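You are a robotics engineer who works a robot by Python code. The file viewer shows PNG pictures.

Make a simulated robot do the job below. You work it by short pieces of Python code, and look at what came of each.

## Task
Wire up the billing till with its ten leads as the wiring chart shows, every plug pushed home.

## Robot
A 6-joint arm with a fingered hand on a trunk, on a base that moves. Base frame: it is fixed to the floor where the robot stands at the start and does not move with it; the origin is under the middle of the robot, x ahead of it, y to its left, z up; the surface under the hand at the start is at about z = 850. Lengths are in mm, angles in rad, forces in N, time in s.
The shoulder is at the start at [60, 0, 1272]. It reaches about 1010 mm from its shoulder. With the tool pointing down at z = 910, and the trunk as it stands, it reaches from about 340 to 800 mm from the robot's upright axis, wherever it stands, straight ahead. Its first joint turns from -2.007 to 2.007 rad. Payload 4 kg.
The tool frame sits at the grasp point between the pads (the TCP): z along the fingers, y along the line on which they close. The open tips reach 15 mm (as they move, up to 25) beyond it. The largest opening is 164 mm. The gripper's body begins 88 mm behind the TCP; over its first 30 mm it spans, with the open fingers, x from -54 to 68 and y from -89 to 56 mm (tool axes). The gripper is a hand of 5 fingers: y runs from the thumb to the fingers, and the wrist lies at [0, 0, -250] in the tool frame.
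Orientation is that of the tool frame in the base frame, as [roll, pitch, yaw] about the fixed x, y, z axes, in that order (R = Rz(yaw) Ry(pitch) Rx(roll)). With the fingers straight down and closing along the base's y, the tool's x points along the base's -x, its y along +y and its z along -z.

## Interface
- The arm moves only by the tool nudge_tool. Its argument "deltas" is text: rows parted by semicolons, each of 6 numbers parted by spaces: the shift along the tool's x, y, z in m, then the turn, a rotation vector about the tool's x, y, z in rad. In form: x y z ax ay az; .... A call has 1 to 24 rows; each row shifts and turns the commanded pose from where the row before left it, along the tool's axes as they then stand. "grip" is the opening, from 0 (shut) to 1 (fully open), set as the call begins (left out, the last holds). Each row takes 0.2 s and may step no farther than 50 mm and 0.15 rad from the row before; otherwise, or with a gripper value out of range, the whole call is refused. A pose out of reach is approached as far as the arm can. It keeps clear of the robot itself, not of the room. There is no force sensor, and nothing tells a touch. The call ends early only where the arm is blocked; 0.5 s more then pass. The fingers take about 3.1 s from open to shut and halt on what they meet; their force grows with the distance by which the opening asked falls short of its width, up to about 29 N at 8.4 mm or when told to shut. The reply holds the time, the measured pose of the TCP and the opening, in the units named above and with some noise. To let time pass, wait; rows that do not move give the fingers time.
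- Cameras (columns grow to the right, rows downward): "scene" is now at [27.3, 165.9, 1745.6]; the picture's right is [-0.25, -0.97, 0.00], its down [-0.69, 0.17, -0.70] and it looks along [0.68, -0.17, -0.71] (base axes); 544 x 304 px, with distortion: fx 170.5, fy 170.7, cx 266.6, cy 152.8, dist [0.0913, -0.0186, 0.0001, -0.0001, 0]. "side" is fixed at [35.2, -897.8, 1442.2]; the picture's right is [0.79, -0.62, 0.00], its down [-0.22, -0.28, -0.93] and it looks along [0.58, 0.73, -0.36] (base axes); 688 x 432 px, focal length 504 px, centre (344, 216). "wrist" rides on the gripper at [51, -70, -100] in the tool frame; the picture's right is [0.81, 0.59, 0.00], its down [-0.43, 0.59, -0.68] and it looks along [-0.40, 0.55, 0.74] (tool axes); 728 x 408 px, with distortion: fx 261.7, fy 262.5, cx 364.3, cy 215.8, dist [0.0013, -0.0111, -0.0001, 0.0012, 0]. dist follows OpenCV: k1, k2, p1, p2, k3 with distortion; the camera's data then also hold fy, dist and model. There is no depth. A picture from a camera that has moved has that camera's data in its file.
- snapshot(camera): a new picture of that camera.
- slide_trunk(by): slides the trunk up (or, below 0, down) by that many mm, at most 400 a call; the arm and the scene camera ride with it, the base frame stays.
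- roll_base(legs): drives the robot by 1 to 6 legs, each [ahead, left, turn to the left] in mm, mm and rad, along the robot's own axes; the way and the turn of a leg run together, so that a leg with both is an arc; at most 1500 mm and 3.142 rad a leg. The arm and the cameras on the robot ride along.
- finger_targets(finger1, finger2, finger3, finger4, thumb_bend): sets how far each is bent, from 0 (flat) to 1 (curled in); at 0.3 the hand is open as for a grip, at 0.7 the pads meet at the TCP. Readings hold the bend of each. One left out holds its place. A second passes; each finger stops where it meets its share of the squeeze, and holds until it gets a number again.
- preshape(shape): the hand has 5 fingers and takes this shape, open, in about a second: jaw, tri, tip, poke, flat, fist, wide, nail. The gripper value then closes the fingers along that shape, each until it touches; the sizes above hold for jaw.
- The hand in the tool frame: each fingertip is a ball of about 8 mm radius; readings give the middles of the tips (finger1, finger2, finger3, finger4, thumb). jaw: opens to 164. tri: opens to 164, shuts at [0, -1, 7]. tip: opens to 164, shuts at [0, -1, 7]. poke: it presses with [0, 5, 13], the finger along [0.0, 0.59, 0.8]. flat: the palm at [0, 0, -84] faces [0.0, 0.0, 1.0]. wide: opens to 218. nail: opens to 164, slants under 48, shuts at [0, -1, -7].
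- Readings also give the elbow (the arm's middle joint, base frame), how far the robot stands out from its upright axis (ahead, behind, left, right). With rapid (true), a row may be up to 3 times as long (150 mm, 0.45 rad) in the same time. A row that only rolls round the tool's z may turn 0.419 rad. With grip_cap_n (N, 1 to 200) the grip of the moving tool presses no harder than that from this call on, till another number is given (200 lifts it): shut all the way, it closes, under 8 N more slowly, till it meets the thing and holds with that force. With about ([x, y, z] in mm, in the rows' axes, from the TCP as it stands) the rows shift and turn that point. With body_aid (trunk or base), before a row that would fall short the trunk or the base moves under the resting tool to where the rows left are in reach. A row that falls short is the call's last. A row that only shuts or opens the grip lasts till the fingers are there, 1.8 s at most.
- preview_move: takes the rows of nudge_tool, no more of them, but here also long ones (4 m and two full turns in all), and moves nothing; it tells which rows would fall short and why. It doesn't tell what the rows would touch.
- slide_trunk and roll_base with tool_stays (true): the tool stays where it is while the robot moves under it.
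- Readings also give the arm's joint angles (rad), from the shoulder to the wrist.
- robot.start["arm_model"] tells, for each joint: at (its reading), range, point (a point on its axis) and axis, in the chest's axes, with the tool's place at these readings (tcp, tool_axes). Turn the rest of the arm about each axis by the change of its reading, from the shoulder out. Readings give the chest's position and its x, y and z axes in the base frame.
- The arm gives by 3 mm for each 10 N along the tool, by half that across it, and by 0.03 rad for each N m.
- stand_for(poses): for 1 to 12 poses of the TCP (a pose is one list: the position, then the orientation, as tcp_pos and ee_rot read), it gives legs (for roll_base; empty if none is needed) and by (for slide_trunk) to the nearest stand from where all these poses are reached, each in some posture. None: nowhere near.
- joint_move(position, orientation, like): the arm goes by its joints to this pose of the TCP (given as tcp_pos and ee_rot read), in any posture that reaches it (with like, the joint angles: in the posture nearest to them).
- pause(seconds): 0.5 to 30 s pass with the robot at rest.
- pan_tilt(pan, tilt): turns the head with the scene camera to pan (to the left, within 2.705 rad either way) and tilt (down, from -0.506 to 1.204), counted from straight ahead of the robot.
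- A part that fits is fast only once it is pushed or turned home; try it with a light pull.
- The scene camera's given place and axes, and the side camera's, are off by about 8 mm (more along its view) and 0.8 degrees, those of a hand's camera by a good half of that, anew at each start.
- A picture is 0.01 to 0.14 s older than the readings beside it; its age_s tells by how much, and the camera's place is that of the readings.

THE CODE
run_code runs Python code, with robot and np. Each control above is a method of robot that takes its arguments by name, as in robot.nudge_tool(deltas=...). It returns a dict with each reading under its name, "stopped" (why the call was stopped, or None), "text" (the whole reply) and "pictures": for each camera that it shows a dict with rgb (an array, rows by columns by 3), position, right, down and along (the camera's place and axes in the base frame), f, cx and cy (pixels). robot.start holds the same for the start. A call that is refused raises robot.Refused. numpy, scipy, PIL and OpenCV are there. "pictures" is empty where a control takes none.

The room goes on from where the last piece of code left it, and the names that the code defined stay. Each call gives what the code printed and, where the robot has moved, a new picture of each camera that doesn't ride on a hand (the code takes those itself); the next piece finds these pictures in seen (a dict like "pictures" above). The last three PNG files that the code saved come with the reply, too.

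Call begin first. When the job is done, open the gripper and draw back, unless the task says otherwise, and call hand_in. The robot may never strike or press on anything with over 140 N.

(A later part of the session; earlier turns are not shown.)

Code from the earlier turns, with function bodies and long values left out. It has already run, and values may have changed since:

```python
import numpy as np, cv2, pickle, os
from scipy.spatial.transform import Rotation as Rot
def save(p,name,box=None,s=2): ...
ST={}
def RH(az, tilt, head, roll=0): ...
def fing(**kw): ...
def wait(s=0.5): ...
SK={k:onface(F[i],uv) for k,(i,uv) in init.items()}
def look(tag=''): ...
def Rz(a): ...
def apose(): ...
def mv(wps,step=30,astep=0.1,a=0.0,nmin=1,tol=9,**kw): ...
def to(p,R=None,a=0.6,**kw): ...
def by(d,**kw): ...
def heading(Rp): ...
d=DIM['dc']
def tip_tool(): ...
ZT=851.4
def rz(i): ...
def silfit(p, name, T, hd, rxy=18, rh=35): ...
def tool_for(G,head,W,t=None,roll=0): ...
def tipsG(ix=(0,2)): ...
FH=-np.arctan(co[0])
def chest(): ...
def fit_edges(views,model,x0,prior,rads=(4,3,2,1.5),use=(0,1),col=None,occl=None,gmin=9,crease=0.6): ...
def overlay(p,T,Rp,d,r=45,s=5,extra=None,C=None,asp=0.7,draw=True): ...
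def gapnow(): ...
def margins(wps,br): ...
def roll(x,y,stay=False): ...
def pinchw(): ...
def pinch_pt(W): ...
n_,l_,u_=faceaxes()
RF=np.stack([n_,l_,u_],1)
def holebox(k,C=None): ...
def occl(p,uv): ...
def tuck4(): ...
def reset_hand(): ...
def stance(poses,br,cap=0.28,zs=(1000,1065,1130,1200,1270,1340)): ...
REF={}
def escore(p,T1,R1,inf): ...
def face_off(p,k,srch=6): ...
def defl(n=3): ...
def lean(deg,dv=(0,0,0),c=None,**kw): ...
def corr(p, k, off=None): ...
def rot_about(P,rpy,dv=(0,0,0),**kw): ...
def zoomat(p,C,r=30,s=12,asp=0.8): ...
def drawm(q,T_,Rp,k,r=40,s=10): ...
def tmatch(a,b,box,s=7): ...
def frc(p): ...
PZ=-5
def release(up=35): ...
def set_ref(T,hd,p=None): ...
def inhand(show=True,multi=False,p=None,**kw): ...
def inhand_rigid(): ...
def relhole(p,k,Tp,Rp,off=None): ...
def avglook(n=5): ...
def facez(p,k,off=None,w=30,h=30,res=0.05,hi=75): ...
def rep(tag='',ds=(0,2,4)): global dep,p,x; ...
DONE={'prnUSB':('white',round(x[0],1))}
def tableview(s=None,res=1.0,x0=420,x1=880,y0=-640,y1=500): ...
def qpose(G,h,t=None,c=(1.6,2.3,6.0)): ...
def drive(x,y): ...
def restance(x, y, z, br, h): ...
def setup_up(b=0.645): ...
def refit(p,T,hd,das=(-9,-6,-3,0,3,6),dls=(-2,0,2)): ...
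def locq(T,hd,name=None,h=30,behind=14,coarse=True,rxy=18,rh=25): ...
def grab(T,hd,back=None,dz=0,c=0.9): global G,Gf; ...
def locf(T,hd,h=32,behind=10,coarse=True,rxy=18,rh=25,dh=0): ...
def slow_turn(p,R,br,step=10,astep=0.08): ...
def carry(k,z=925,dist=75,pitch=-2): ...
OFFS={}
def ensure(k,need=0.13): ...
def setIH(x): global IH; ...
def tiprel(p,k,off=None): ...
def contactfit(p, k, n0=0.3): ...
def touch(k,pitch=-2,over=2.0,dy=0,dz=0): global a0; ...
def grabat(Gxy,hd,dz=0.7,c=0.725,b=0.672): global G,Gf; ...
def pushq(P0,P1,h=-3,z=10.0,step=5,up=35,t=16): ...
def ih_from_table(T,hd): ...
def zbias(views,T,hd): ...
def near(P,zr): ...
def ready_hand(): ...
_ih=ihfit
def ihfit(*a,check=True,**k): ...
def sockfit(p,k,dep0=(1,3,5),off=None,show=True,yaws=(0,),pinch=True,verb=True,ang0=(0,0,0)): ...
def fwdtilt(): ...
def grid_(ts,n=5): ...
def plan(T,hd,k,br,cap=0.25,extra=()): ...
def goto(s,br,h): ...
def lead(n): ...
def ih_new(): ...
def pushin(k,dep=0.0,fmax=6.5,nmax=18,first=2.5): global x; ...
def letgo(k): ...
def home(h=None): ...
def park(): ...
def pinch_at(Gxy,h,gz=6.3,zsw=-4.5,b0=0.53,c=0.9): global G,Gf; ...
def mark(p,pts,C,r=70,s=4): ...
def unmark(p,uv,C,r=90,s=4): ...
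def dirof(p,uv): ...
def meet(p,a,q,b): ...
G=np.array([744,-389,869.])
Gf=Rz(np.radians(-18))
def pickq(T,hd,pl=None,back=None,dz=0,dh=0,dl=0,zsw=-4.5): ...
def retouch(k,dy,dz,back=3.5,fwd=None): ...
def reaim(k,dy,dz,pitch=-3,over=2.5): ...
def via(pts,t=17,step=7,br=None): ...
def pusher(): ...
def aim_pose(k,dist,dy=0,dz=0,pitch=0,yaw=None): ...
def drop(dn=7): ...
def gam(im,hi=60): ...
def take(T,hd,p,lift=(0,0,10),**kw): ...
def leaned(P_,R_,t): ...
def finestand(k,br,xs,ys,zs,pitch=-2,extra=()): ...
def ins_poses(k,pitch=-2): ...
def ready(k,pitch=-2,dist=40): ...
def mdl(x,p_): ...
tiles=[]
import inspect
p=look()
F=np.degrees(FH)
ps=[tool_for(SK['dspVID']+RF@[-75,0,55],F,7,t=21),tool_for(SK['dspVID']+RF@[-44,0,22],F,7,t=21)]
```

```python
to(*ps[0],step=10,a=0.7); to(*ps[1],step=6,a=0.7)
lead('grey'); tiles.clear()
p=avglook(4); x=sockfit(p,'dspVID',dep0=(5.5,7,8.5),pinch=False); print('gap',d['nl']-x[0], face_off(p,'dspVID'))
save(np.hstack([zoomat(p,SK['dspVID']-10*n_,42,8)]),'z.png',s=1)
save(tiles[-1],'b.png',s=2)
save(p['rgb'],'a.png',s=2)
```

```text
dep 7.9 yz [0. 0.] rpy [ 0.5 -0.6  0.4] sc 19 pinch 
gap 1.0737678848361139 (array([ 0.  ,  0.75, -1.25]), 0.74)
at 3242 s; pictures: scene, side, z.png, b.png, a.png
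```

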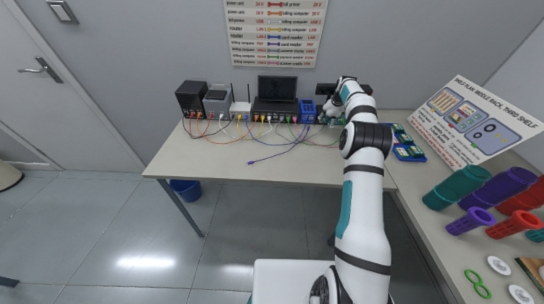

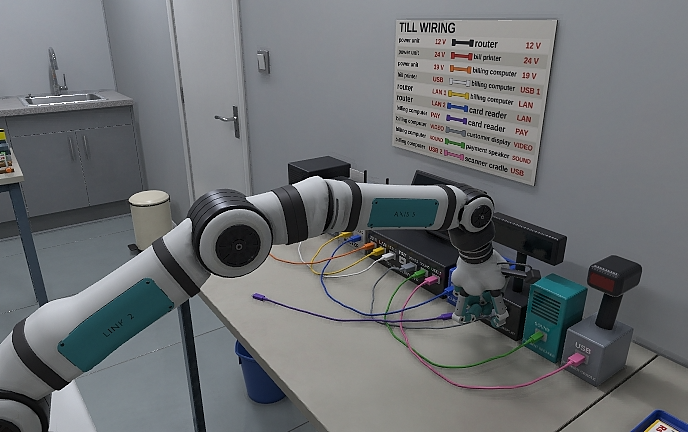

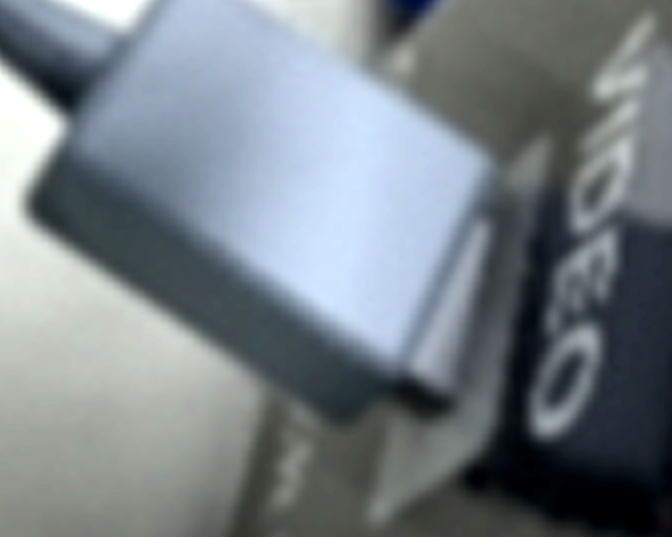

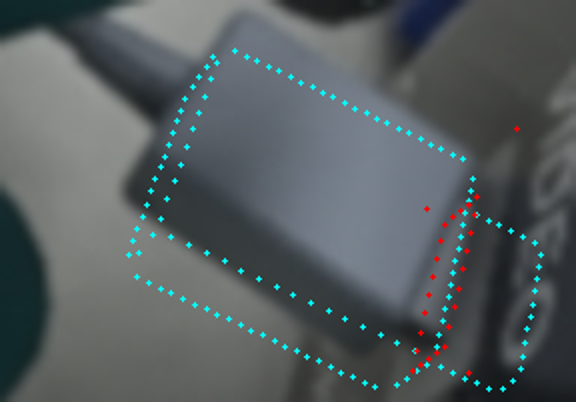

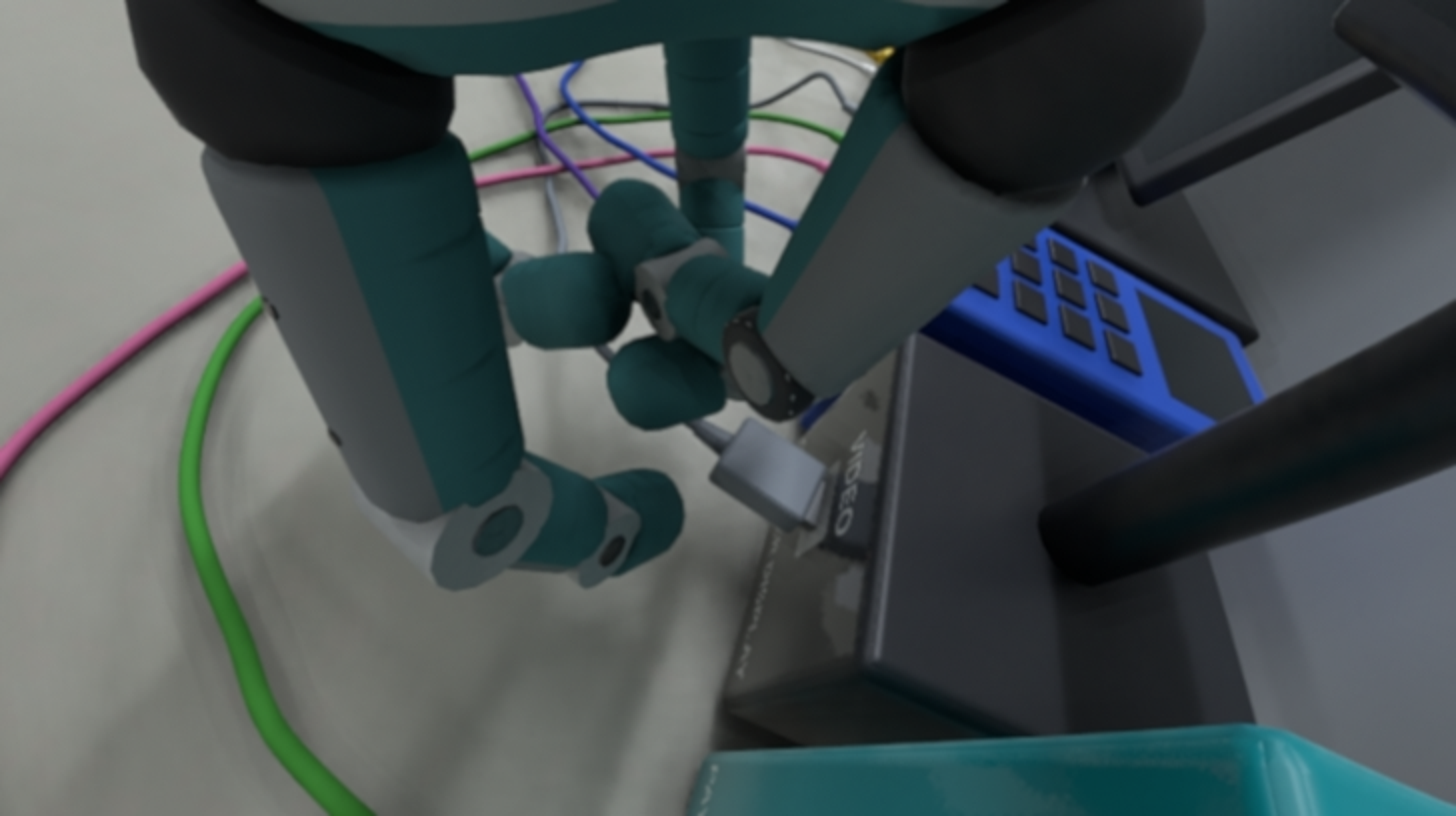

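```python
def freefit(ps_,k,deps=(3,5,7),yaws=(-18,-12,-6,0),pitches=(0,-5),show=True):
    qs=[corr(p_,k) for p_ in ps_]
    def model(x,p_):
        Rp=RF@Rot.from_euler('xyz',x[3:]).as_matrix(); return SK[k]+RF@x[:3]-Rp@[d['nl'],0,0],Rp,d
    def prior(x): return np.r_[(x[0]-5)/8,x[1:3]/0.7,x[3]/.05,x[4]/.2,x[5]/.3]
    out=[]
    for d0 in deps:
        for ya in yaws:
            for pi_ in pitches:
                x,inf=fit_edges(qs,model,np.array([d0,0,0,0,np.radians(pi_),np.radians(ya)]),prior,rads=(3,2,1.5),occl=occl,use=(0,))
                sc=sum(escore(q,*model(x,q)[:2],inf) for q in qs)-0.5*(prior(x)**2).sum(); out.append((sc,x))
    out.sort(key=lambda a:-a[0])
    for sc,x in out[:4]: print(round(sc,1),x[:3].round(1),np.degrees(x[3:]).round(1))
    x=out[0][1]; T_,Rp,_=model(x,qs[0])
    if show: tiles.append(overlay(qs[0],T_,Rp,d,r=48,s=6,C=SK[k]-n_*16,extra=holebox(k),asp=0.7))
    return x,T_,Rp,qs[0]
x,T_,Rp,q=freefit([p],'dspVID')
save(tiles[-1],'b.png',s=2)
print(q['tcp']-p['tcp'])
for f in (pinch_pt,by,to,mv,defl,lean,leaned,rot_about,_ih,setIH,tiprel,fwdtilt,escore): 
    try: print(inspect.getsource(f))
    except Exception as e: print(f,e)
```

```text
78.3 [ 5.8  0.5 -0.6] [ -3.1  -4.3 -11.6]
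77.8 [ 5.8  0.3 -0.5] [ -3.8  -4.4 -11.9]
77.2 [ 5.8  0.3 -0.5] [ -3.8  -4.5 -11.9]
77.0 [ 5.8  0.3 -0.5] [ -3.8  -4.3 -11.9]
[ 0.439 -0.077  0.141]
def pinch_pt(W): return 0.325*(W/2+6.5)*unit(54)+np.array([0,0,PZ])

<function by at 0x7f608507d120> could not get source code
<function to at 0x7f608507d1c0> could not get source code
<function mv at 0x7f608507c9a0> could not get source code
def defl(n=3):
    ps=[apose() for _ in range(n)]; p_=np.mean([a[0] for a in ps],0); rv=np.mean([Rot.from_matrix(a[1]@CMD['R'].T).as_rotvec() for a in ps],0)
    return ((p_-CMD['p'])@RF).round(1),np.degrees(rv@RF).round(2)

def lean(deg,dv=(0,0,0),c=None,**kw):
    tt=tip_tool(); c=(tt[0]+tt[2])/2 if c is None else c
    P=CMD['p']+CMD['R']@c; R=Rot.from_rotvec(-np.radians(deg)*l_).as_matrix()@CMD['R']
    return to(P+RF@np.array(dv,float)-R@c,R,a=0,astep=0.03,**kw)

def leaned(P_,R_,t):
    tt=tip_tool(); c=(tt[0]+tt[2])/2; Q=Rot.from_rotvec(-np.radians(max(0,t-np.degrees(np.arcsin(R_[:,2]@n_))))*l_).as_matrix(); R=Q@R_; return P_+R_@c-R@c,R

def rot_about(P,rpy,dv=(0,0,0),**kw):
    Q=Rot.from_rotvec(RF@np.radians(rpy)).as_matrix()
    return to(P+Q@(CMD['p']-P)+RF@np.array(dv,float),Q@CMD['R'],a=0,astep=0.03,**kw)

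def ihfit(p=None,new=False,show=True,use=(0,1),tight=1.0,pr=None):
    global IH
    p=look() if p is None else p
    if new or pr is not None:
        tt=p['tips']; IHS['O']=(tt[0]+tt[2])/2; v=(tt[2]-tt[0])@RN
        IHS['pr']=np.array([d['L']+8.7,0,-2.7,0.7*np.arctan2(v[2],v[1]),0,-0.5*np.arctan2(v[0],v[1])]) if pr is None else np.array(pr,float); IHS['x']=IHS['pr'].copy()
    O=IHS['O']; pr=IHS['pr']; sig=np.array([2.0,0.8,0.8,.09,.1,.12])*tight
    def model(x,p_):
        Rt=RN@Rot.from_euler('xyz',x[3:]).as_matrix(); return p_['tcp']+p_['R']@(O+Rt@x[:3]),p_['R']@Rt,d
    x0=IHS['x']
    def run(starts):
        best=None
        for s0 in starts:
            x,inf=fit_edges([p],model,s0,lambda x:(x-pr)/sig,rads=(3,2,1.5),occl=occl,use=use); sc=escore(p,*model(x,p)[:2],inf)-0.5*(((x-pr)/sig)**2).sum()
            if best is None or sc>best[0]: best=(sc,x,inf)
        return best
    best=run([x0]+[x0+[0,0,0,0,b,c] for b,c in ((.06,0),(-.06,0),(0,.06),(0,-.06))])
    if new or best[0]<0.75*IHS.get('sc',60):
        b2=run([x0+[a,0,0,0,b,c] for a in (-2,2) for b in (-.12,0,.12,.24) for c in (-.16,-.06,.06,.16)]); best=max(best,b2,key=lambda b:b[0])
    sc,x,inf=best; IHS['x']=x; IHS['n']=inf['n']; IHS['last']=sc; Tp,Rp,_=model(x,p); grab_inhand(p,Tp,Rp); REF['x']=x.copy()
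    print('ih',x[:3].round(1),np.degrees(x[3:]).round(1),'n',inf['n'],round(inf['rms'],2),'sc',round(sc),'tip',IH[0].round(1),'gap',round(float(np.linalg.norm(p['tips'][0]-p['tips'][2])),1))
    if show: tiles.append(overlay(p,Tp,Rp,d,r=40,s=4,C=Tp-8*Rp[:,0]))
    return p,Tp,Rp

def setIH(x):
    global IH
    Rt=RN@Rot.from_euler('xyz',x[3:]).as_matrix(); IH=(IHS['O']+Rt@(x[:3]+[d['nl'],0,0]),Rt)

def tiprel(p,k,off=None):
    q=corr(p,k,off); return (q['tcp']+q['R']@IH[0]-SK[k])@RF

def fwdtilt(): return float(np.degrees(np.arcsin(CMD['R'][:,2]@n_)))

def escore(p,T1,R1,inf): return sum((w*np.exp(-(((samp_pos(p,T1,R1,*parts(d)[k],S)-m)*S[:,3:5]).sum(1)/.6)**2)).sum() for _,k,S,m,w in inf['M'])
at 3242 s; pictures: b.png
```

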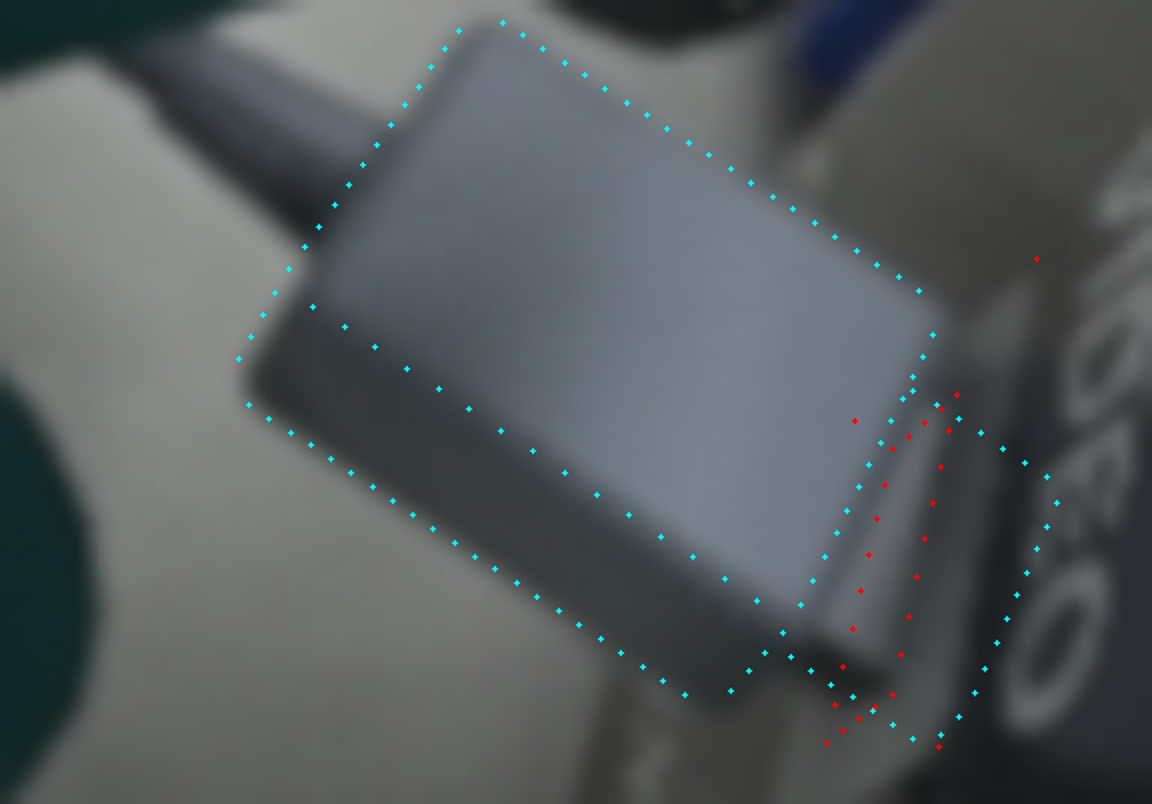

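```python
by(-45*n_+65*u_,step=10,a=0.7); ready_hand()
Gg=T_-(d['L']+7.5)*Rp[:,0]+1.8*Rp[:,2]; hg=heading(Rp); print(Gg,hg)
cand=[tool_for(Gg+[0,0,25]-5*n_,hg,7,t=21),tool_for(Gg,hg,7,t=21),tool_for(SK['dspVID']+RF@[-34,0,2],F,7,t=21),tool_for(SK['dspVID']+RF@[-24,0,2],F,7,t=24)]
print(margins(cand,1)); print(stance(cand,1,cap=0.22)); print(ST['robot x, y, heading'],chest(),PZ)
```

```text
f4 (-15.0, -0.4, -19.5) [0.76, 0.76, 0.75, 0.86, 1.0]
[ 784.882 -395.732  893.428] -14.301264437318567
[0.15, 0.15, 0.12, 0.14]
(0.24, -40, -249.3, 998.4)
[-61.2, -249.3, -0.003] [ -62.1 -249.8  998.4] -5
at 3254 s; pictures: scene, side
```

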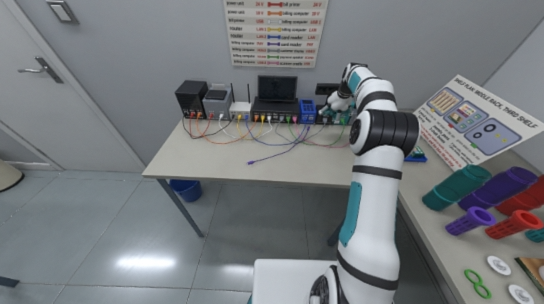

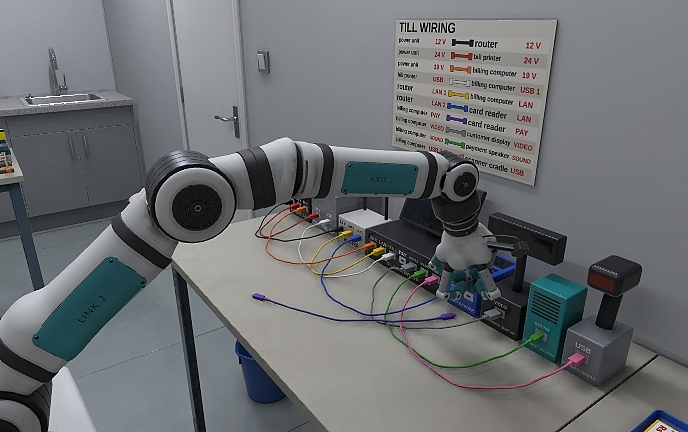

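```python
roll(-40,-249,stay=True)
hg2=-9
to(*tool_for(Gg+[0,0,40]-20*n_,hg2,7,t=21),step=10,a=0.7); to(*tool_for(Gg+[0,0,10]-2*n_,hg2,7,t=21),step=6,a=0.7)
p=avglook(3); print(face_off(p,'dspVID')); x,T_,Rp,q=freefit([p],'dspVID',deps=(5,7),yaws=(-14,-9),pitches=(-4,)); print('corr',(q['tcp']-p['tcp']).round(1))
save(tiles[-1],'b.png',s=1.5); save(p['rgb'],'a.png',s=2)
```

```text
base [-42.7, -253.4, 0.003] tcp [736.8, -403.6, 977.0] q [0.236, 0.641, 0.0, 1.138, 0.073, 1.005, -2.726] []
(array([ 0.  ,  1.  , -1.75]), 0.75)
68.7 [ 5.9  0.3 -0.3] [ -2.1  -4.6 -11.4]
67.5 [ 5.9  0.3 -0.3] [ -2.2  -4.7 -11.4]
67.2 [ 5.9  0.2 -0.2] [ -2.1  -4.8 -11.6]
65.5 [ 5.8  0.1 -0.1] [ -2.1  -4.6 -11.5]
corr [ 0.7 -0.1  0.3]
at 3259 s; pictures: scene, side, b.png, a.png
```

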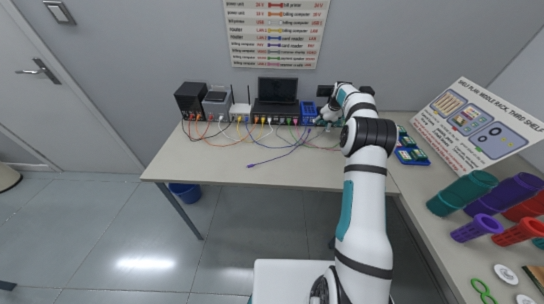

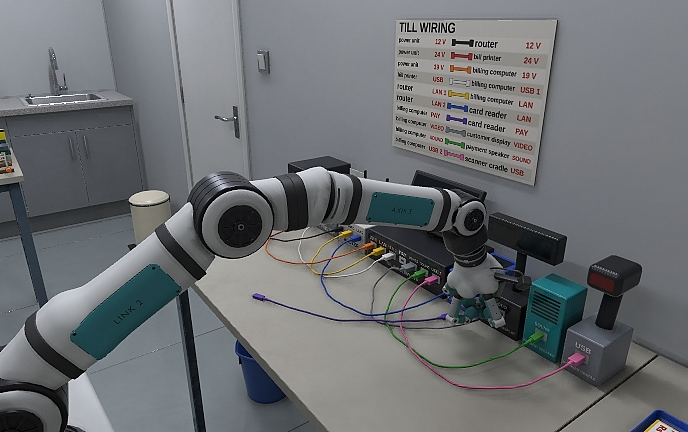

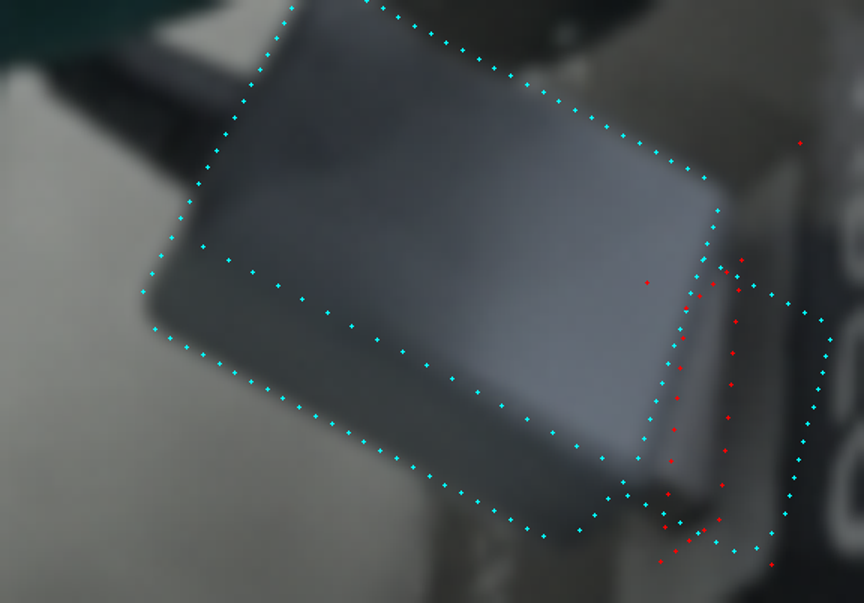

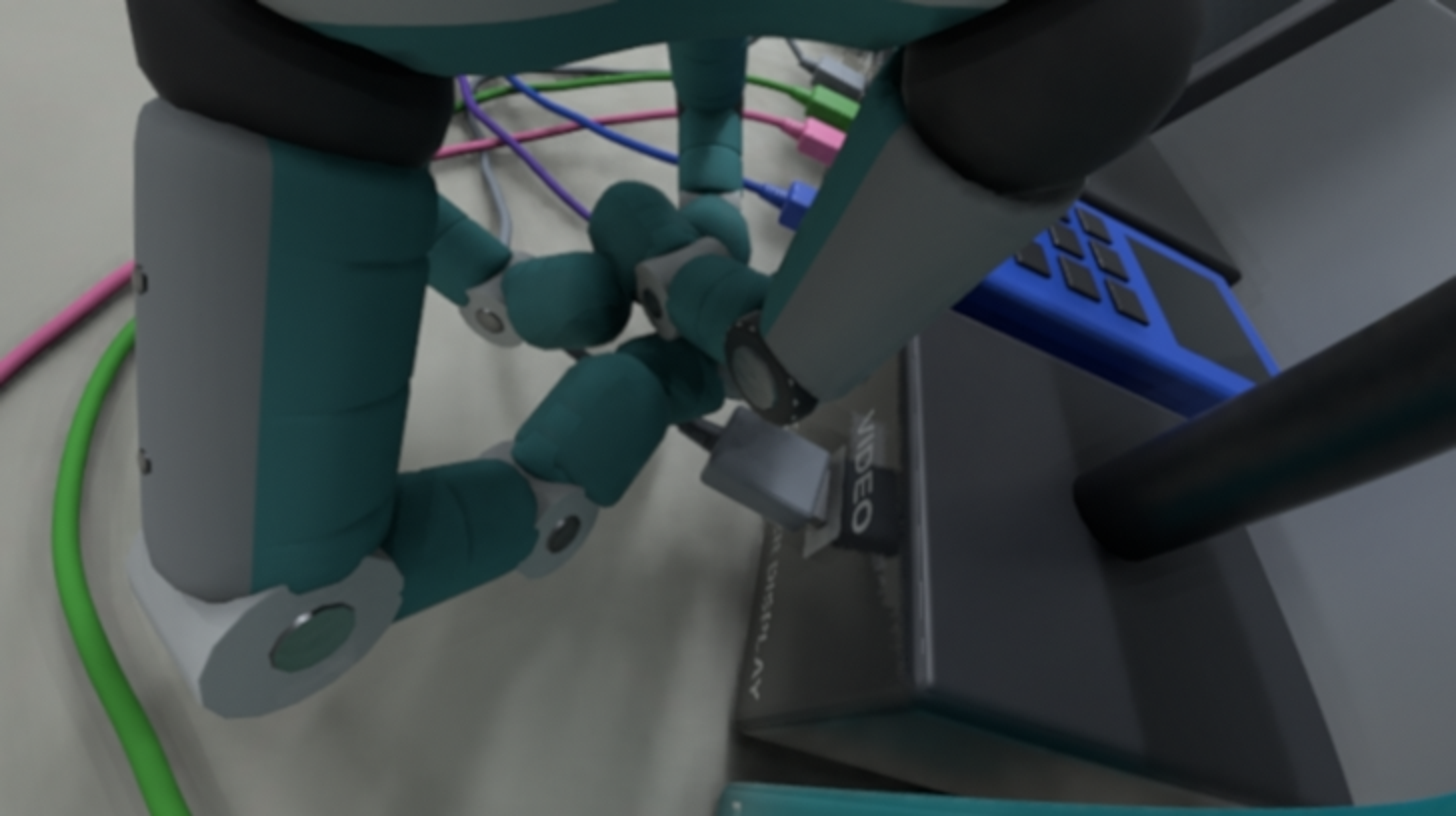

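```python
def pinch_air(Gw,h,t=21,zsw=-7.5,b0=0.53,c=0.9):
    global G,Gf
    G=np.array(Gw,float); Gf=Rz(np.radians(h))
    P,R=tool_for(G,h,7,t=t); to(P,R,a=0,step=3); e=apose()[0]-P
    if np.abs(e).max()>0.8: by(-e*0.8,a=0)
    fing(finger1=b0,finger3=b0); z1=(rz(0)[2]+rz(2)[2])/2
    wait(float(np.clip((zsw-z1)/15,0.5,1.2)))
    s1=tipsG(); fing(finger1=c,finger3=c); print(' start',s1,'shut',tipsG(),'r,z',rz(0)[::2],rz(2)[::2],'gap',round(gapnow(),1))
Gg=T_-(d['L']+8.5)*Rp[:,0]+0.8*Rp[:,2]-(q['tcp']-p['tcp']); print(Gg)
pinch_air(Gg,hg2)
p=avglook(2); x,T_,Rp,q=freefit([p],'dspVID',deps=(5,7),yaws=(-14,-9),pitches=(-4,))
tt=q['tcp']+q['tips']@q['R'].T; print('tips in plug frame',((tt[[0,2]]-T_)@Rp).round(1),defl())
save(tiles[-1],'b.png',s=1.5); save(p['rgb'],'a.png',s=2)
```

```text
[ 783.265 -395.784  892.151]
 start [[-4.5, -25.6, 0.5], [-4.5, 29.1, -3.5]] shut [[0.1, -9.2, 0.7], [-0.2, 7.4, 1.3]] r,z (9.6, -6.3) (7.7, -7.0) gap 16.7
55.8 [ 5.7 -0.3  0. ] [ -2.1  -4.2 -13.8]
55.4 [ 5.8 -0.2  0. ] [ -2.1  -4.2 -13.7]
54.5 [ 5.8 -0.2 -0.1] [ -2.   -4.2 -13.8]
48.7 [ 6.2 -0.2 -1.1] [-4.2 11.3 -4.6]
tips in plug frame [[-34.4 -10.5   0.4]
 [-36.7   6.    1.8]] (array([-0.2,  0.1, -0.8]), array([ 0.08,  0.07, -0.36]))
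at 3263 s; pictures: scene, side, b.png, a.png
```

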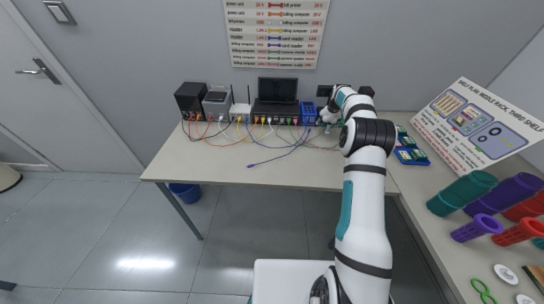

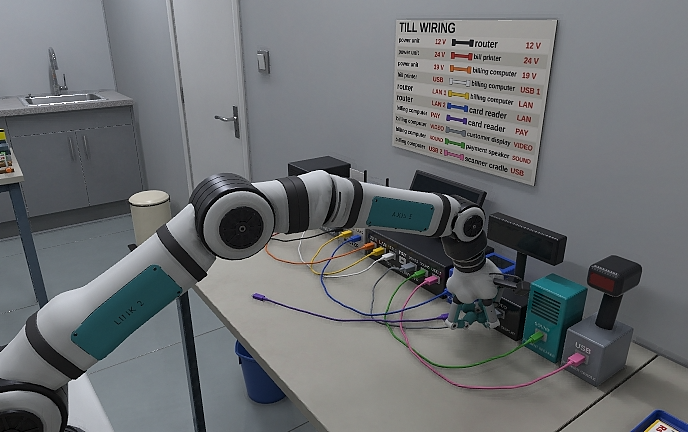

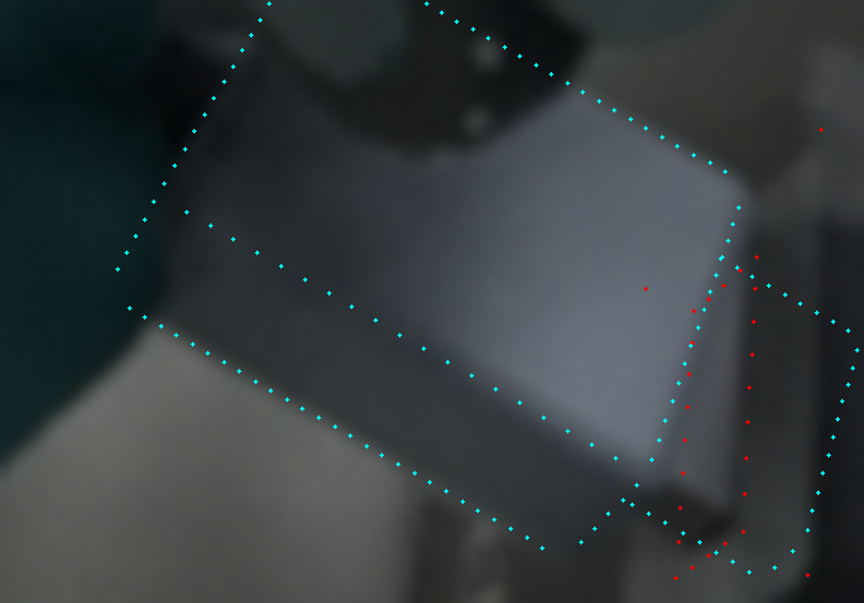

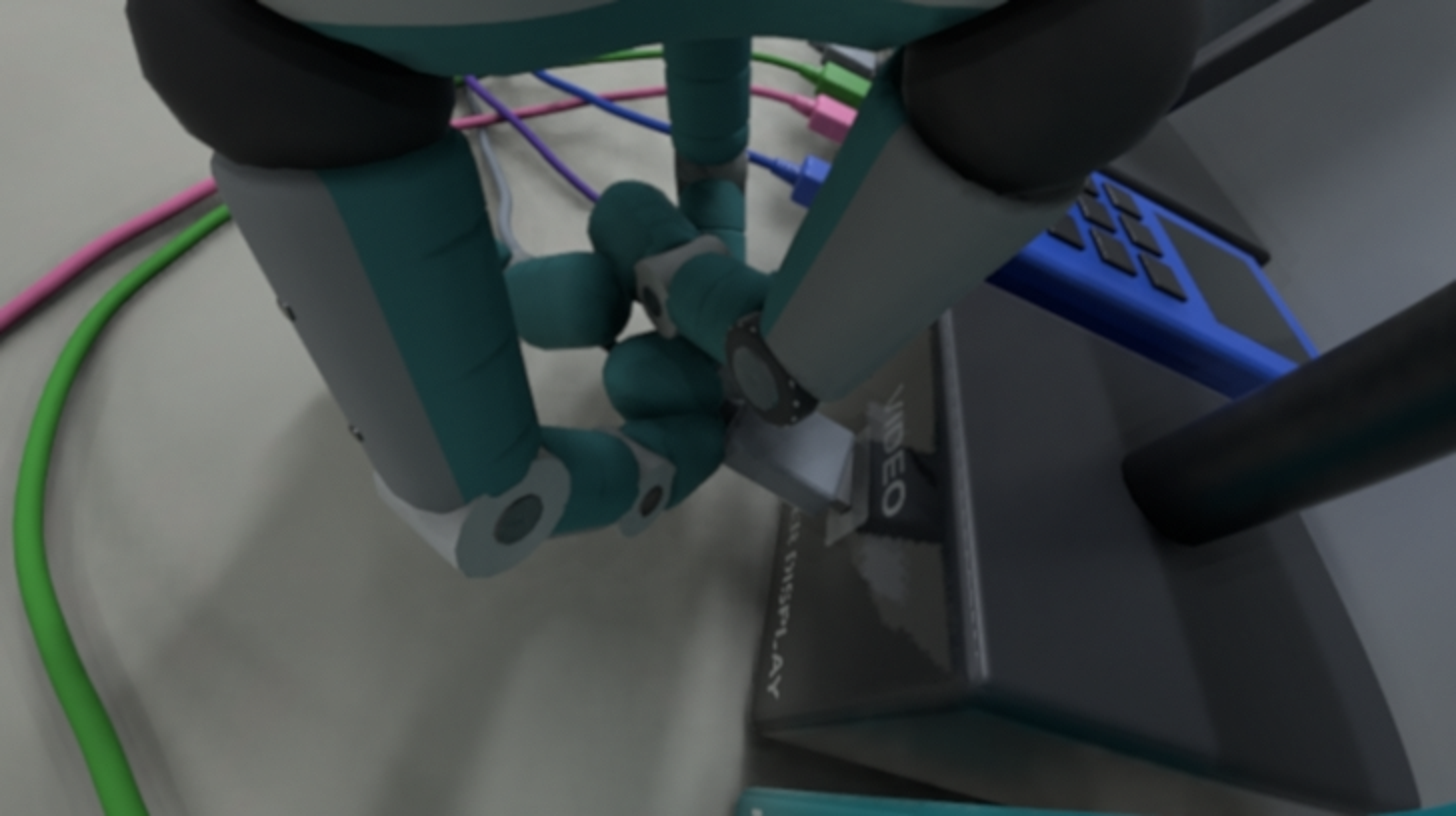

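```python
k='dspVID'
print(((pinchw()-SK[k])@RF).round(1))
for i in range(2):
    rot_about(pinchw(),[0,0,3.2],dv=(0.3,-3.6,1.3),step=1.2)
    p=avglook(2); x,T_,Rp,q=freefit([p],k,deps=(5,7),yaws=(-8,-2),pitches=(-3,))
    tt=q['tcp']+q['tips']@q['R'].T; print('tips in plug frame',((tt[[0,2]]-T_)@Rp).round(1).tolist(),defl(),round(gapnow(),1))
save(tiles[-1],'b.png',s=1.5)
```

```text
[-38.7   8.4  -2.4]
55.3 [ 6.   0.  -0.4] [ -2.4  -2.6 -11.3]
55.2 [ 6.  -0.  -0.4] [ -2.3  -2.6 -11.4]
19.9 [6.8 0.6 0.7] [5.3 2.8 3.7]
15.1 [6.3 0.1 0.7] [11.7 -7.9 -6.3]
tips in plug frame [[-33.5, -10.2, -0.1], [-36.3, 6.2, 1.3]] (array([-0.8,  2.9, -1.7]), array([-0.12, -0.16,  0.11])) 16.7
63.4 [ 5.8 -0.3 -0.3] [-2.   1.1 -4.5]
63.2 [ 5.8 -0.3 -0.4] [-1.9  1.4 -4.2]
62.7 [ 5.8 -0.3 -0.4] [-2.1  1.4 -4.2]
62.7 [ 5.8 -0.3 -0.3] [-2.1  1.1 -4.3]
tips in plug frame [[-34.0, -10.3, -0.1], [-35.6, 7.2, 1.5]] (array([-1.6,  0.6, -0.2]), array([-0.16, -0.37, -0.05])) 17.6
at 3265 s; pictures: scene, side, b.png
```

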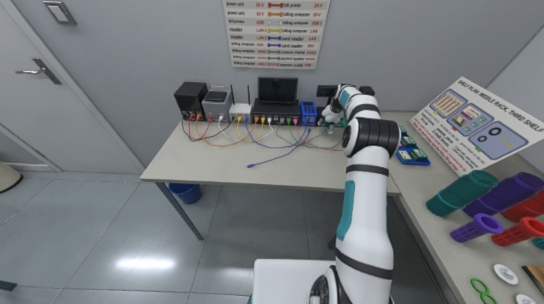

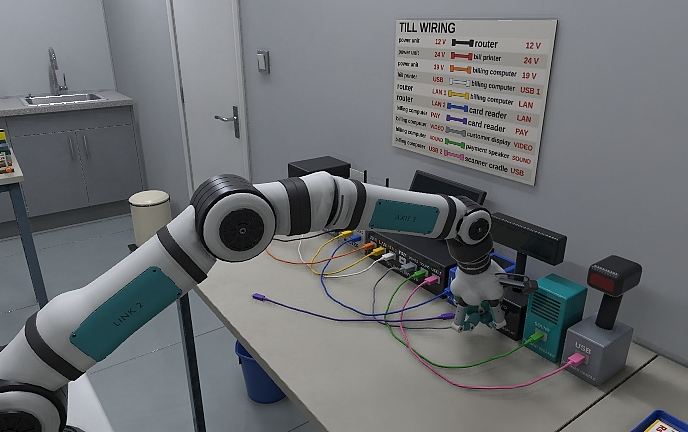

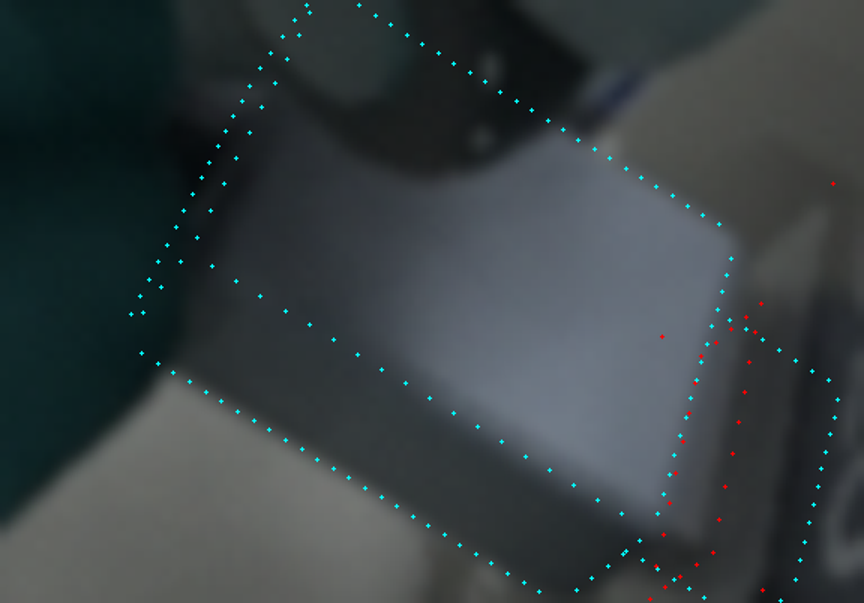

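```python
REF['x']=np.array([35.5,1.2,-0.7,0,0,0]); by(RF@np.array([0,-1.5,0]),step=1.0,a=0)
x=np.array([5.8,0,0,np.radians(-2),np.radians(1),np.radians(-2.5)])
ok=pushin(k,dep=5.8,first=1.5,nmax=14); print(ok,defl())
p=avglook(2); x2,T_,Rp,q=freefit([p],k,deps=(6,8.5),yaws=(-4,0),pitches=(0,)); save(tiles[-1],'b.png',s=1.5)
```

```text
d5.9 f2.9 r-2 p-1 y-3 s56 g17 | d6.8 f1.8 r-3 p1 y-1 s57 g18 | d8.6 f2.5 r-3 p1 y0 s60 g17 | d9.0 f2.6 r-3 p-1 y-1 s60 g18 | d8.8 f5.3 r-4 p-1 y0 s59 g17 | d9.0 f4.6 r-4 p-1 y-1 s55 g17 | d9.0 f4.8 r-4 p-1 y0 s52 g16 | d9.1 f6.2 r-4 p-2 y-1 s51 g17
True (array([-6.2,  0.1, -0.8]), array([-0.04,  0.24, -0.21]))
50.1 [8.8 0.1 0.2] [-2.9 -0.4 -0.1]
49.5 [8.8 0.1 0.3] [-2.8 -0.3  0. ]
26.0 [3.1 0.2 0.2] [-2.3  4.8  3.3]
25.3 [2.8 0.2 0.2] [-2.1  4.9  3.3]
at 3271 s; pictures: scene, side, b.png
```

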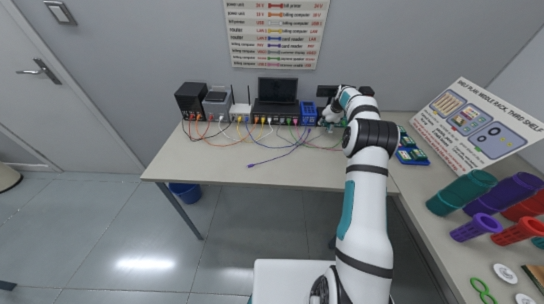

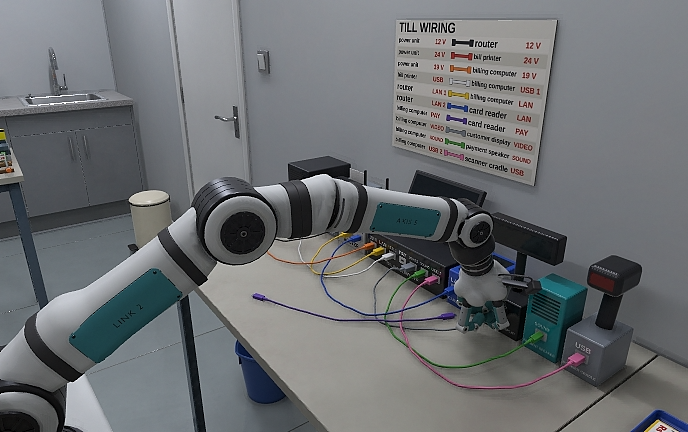

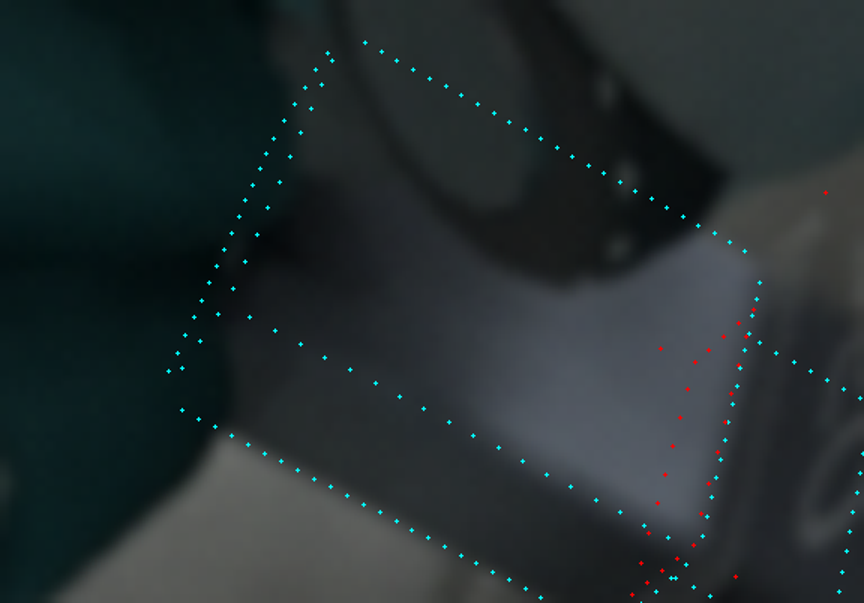

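```python
p=letgo(k)
x2,T_,Rp,q=freefit([p],k,deps=(5,8.5),yaws=(-6,0),pitches=(0,)); save(tiles[-1],'b.png',s=1.5)
```

```text
dep 8.5 yz [0.1 0. ] rpy [-1.3  2.2 -1.2] sc 82 pinch 
gap to face ('grey', 0.5)
86.7 [ 8.4  0.  -0.1] [-1.6  3.1 -1. ]
85.0 [ 8.4  0.  -0. ] [-1.6  3.2 -0.9]
61.6 [8.3 0.1 0.1] [-1.1 -0.3 -2.8]
42.3 [ 3.3  0.2 -0. ] [-1.4  3.4 -1.1]
at 3278 s; pictures: scene, side, z.png, b.png
```

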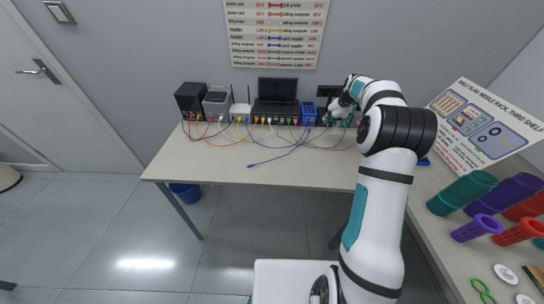

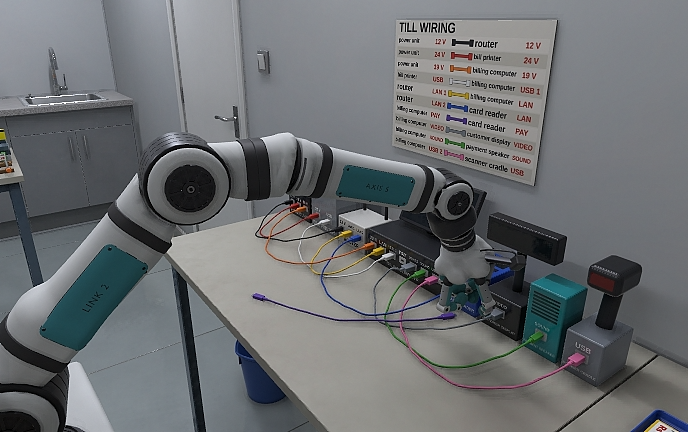

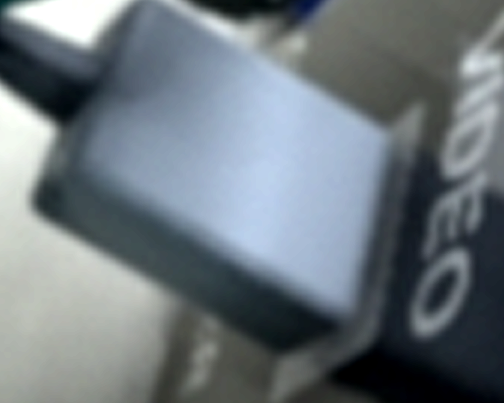

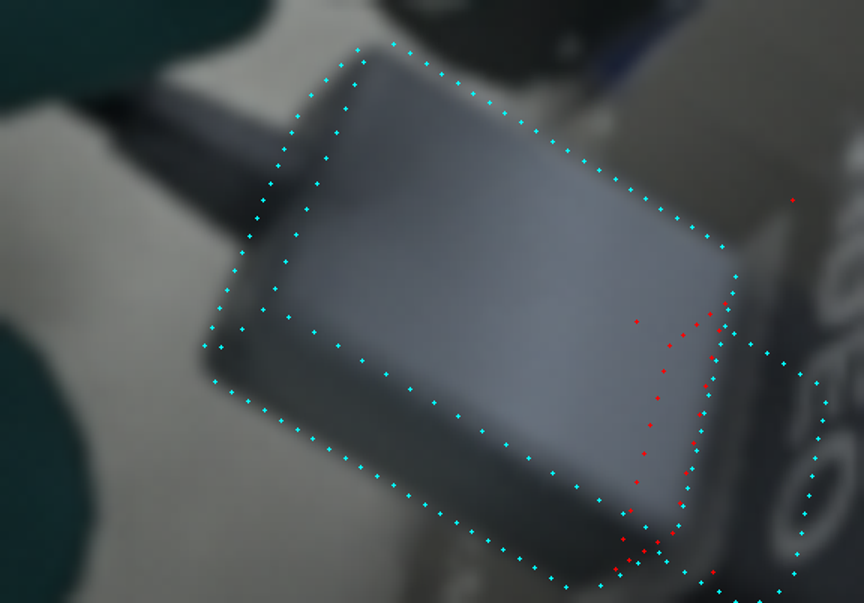

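```python
park(); lead('purple')
save(tableview(res=0.75),'a.png',s=1)
T=np.array([506,32,0.]); hd=102
ex=[tool_for(np.array([x_,y_,ZT+22]),h_,7,t=16) for x_,y_,h_ in ((440,20,115),(380,70,120),(340,130,120),(400,240,110),(450,340,105))]
s=plan(T,hd,None,2,extra=ex)
```

```text
f4 (-14.7, 0.5, -20.1) [0.75, 0.76, 0.75, 0.86, 1.0]
stance (0.26, -42.7, -253.4, 998.4)
at 3291 s; pictures: scene, side, a.png
```

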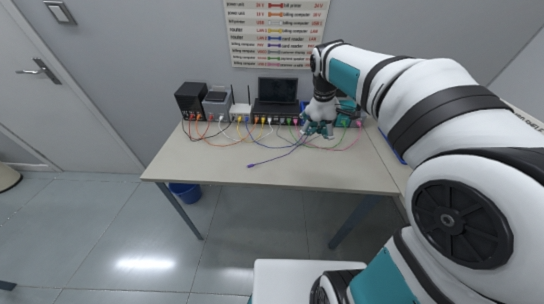

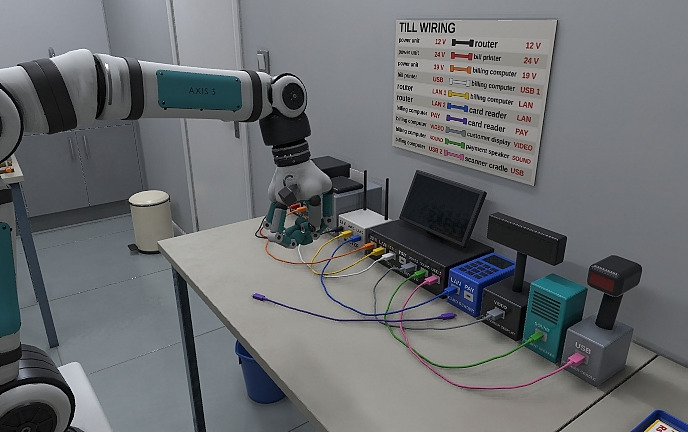

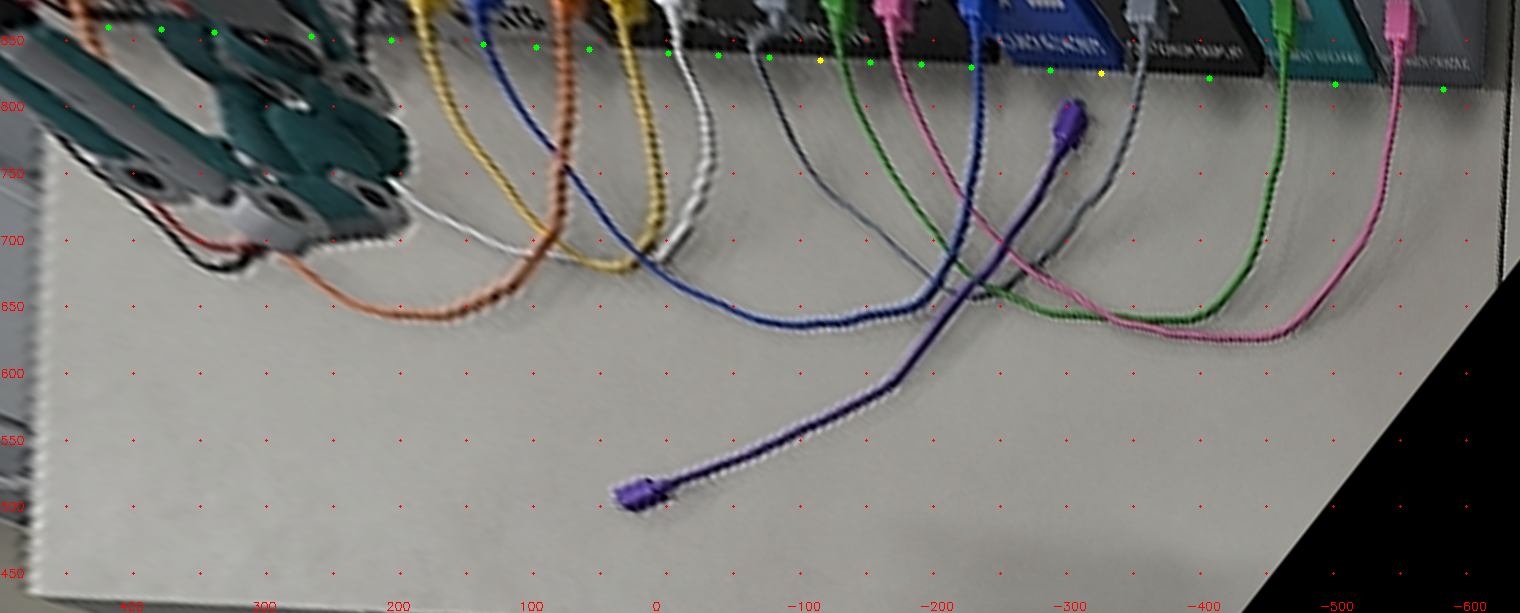

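```python
ex=[tool_for(np.array([x_,y_,ZT+20]),h_,7,t=16) for x_,y_,h_ in ((450,30,118),(442,120,110),(445,240,105),(450,350,105))]
s=plan(T,hd,None,2,extra=ex); assert s[0]>0.1
goto(s,2,70); tiles.clear()
T,hd,p=locf(T,hd,h=45,rxy=24,rh=30)
save(tiles[-1],'b.png',s=2); save(p['rgb'],'a.png',s=1.5)
```

```text
stance (0.23, -42.7, -253.4, 998.4)
[497.1, -250.0, 1061.1] [0.133, 0.058, 0.0, 1.721, 0.244, 1.321, 2.368]
sil 0.86 [499.3  25.3 855. ] 112
fit [499.   25.5 854.9] 112.1 105 0.26
at 3302 s; pictures: scene, side, b.png, a.png
```

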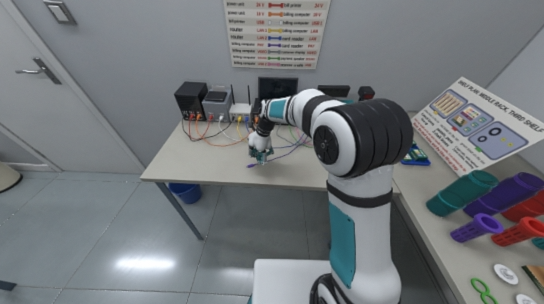

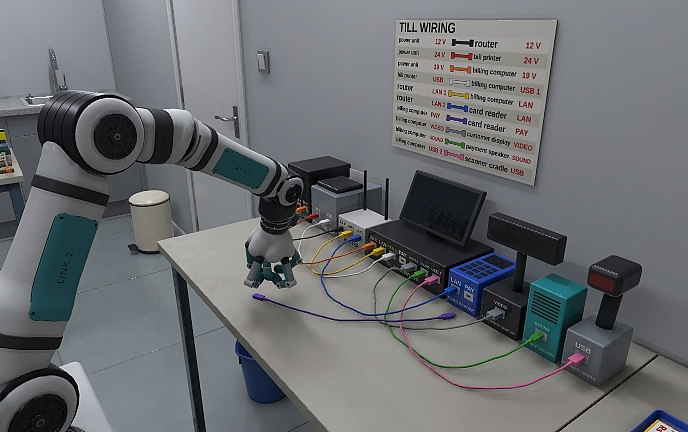

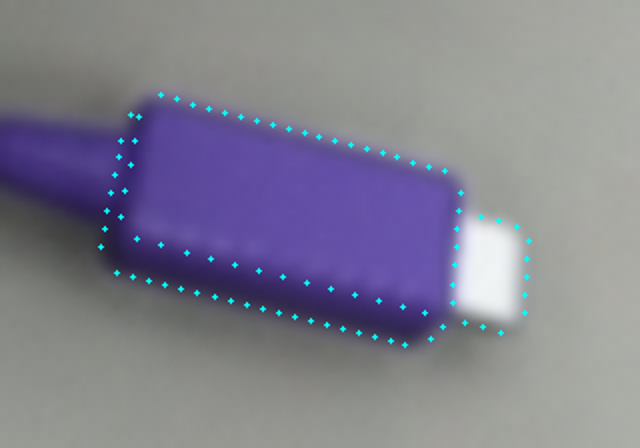

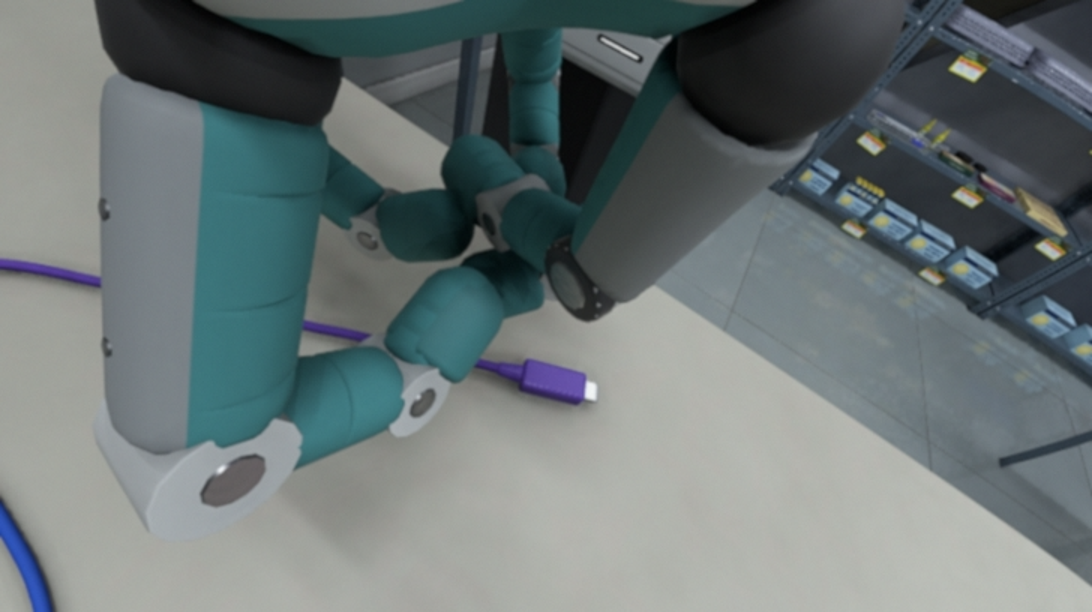

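```python
ok=take(T,hd,p,lift=(0,0,8),back=d['L']+6.0,dz=0.0,zsw=-7.5); print(ok)
if ok:
    via([(470,30,ZT+16,120),(448,85,ZT+16,116)],t=16,step=8,br=2); ihfit()
    save(tableview(res=0.75),'a.png',s=1)
save(tiles[-1],'b.png',s=2)
```

```text
ez 0.6 start [[-4.8, -27.4, 2.1], [-4.4, 24.9, 1.5]] shut [[-2.8, -24.9, 2.4], [-2.8, 17.8, 2.1]] r,z (23.9, -2.4) (20.4, -2.5) gap 42.7 ez 5.4
BAD GRASP
False
at 3308 s; pictures: scene, side, b.png
```

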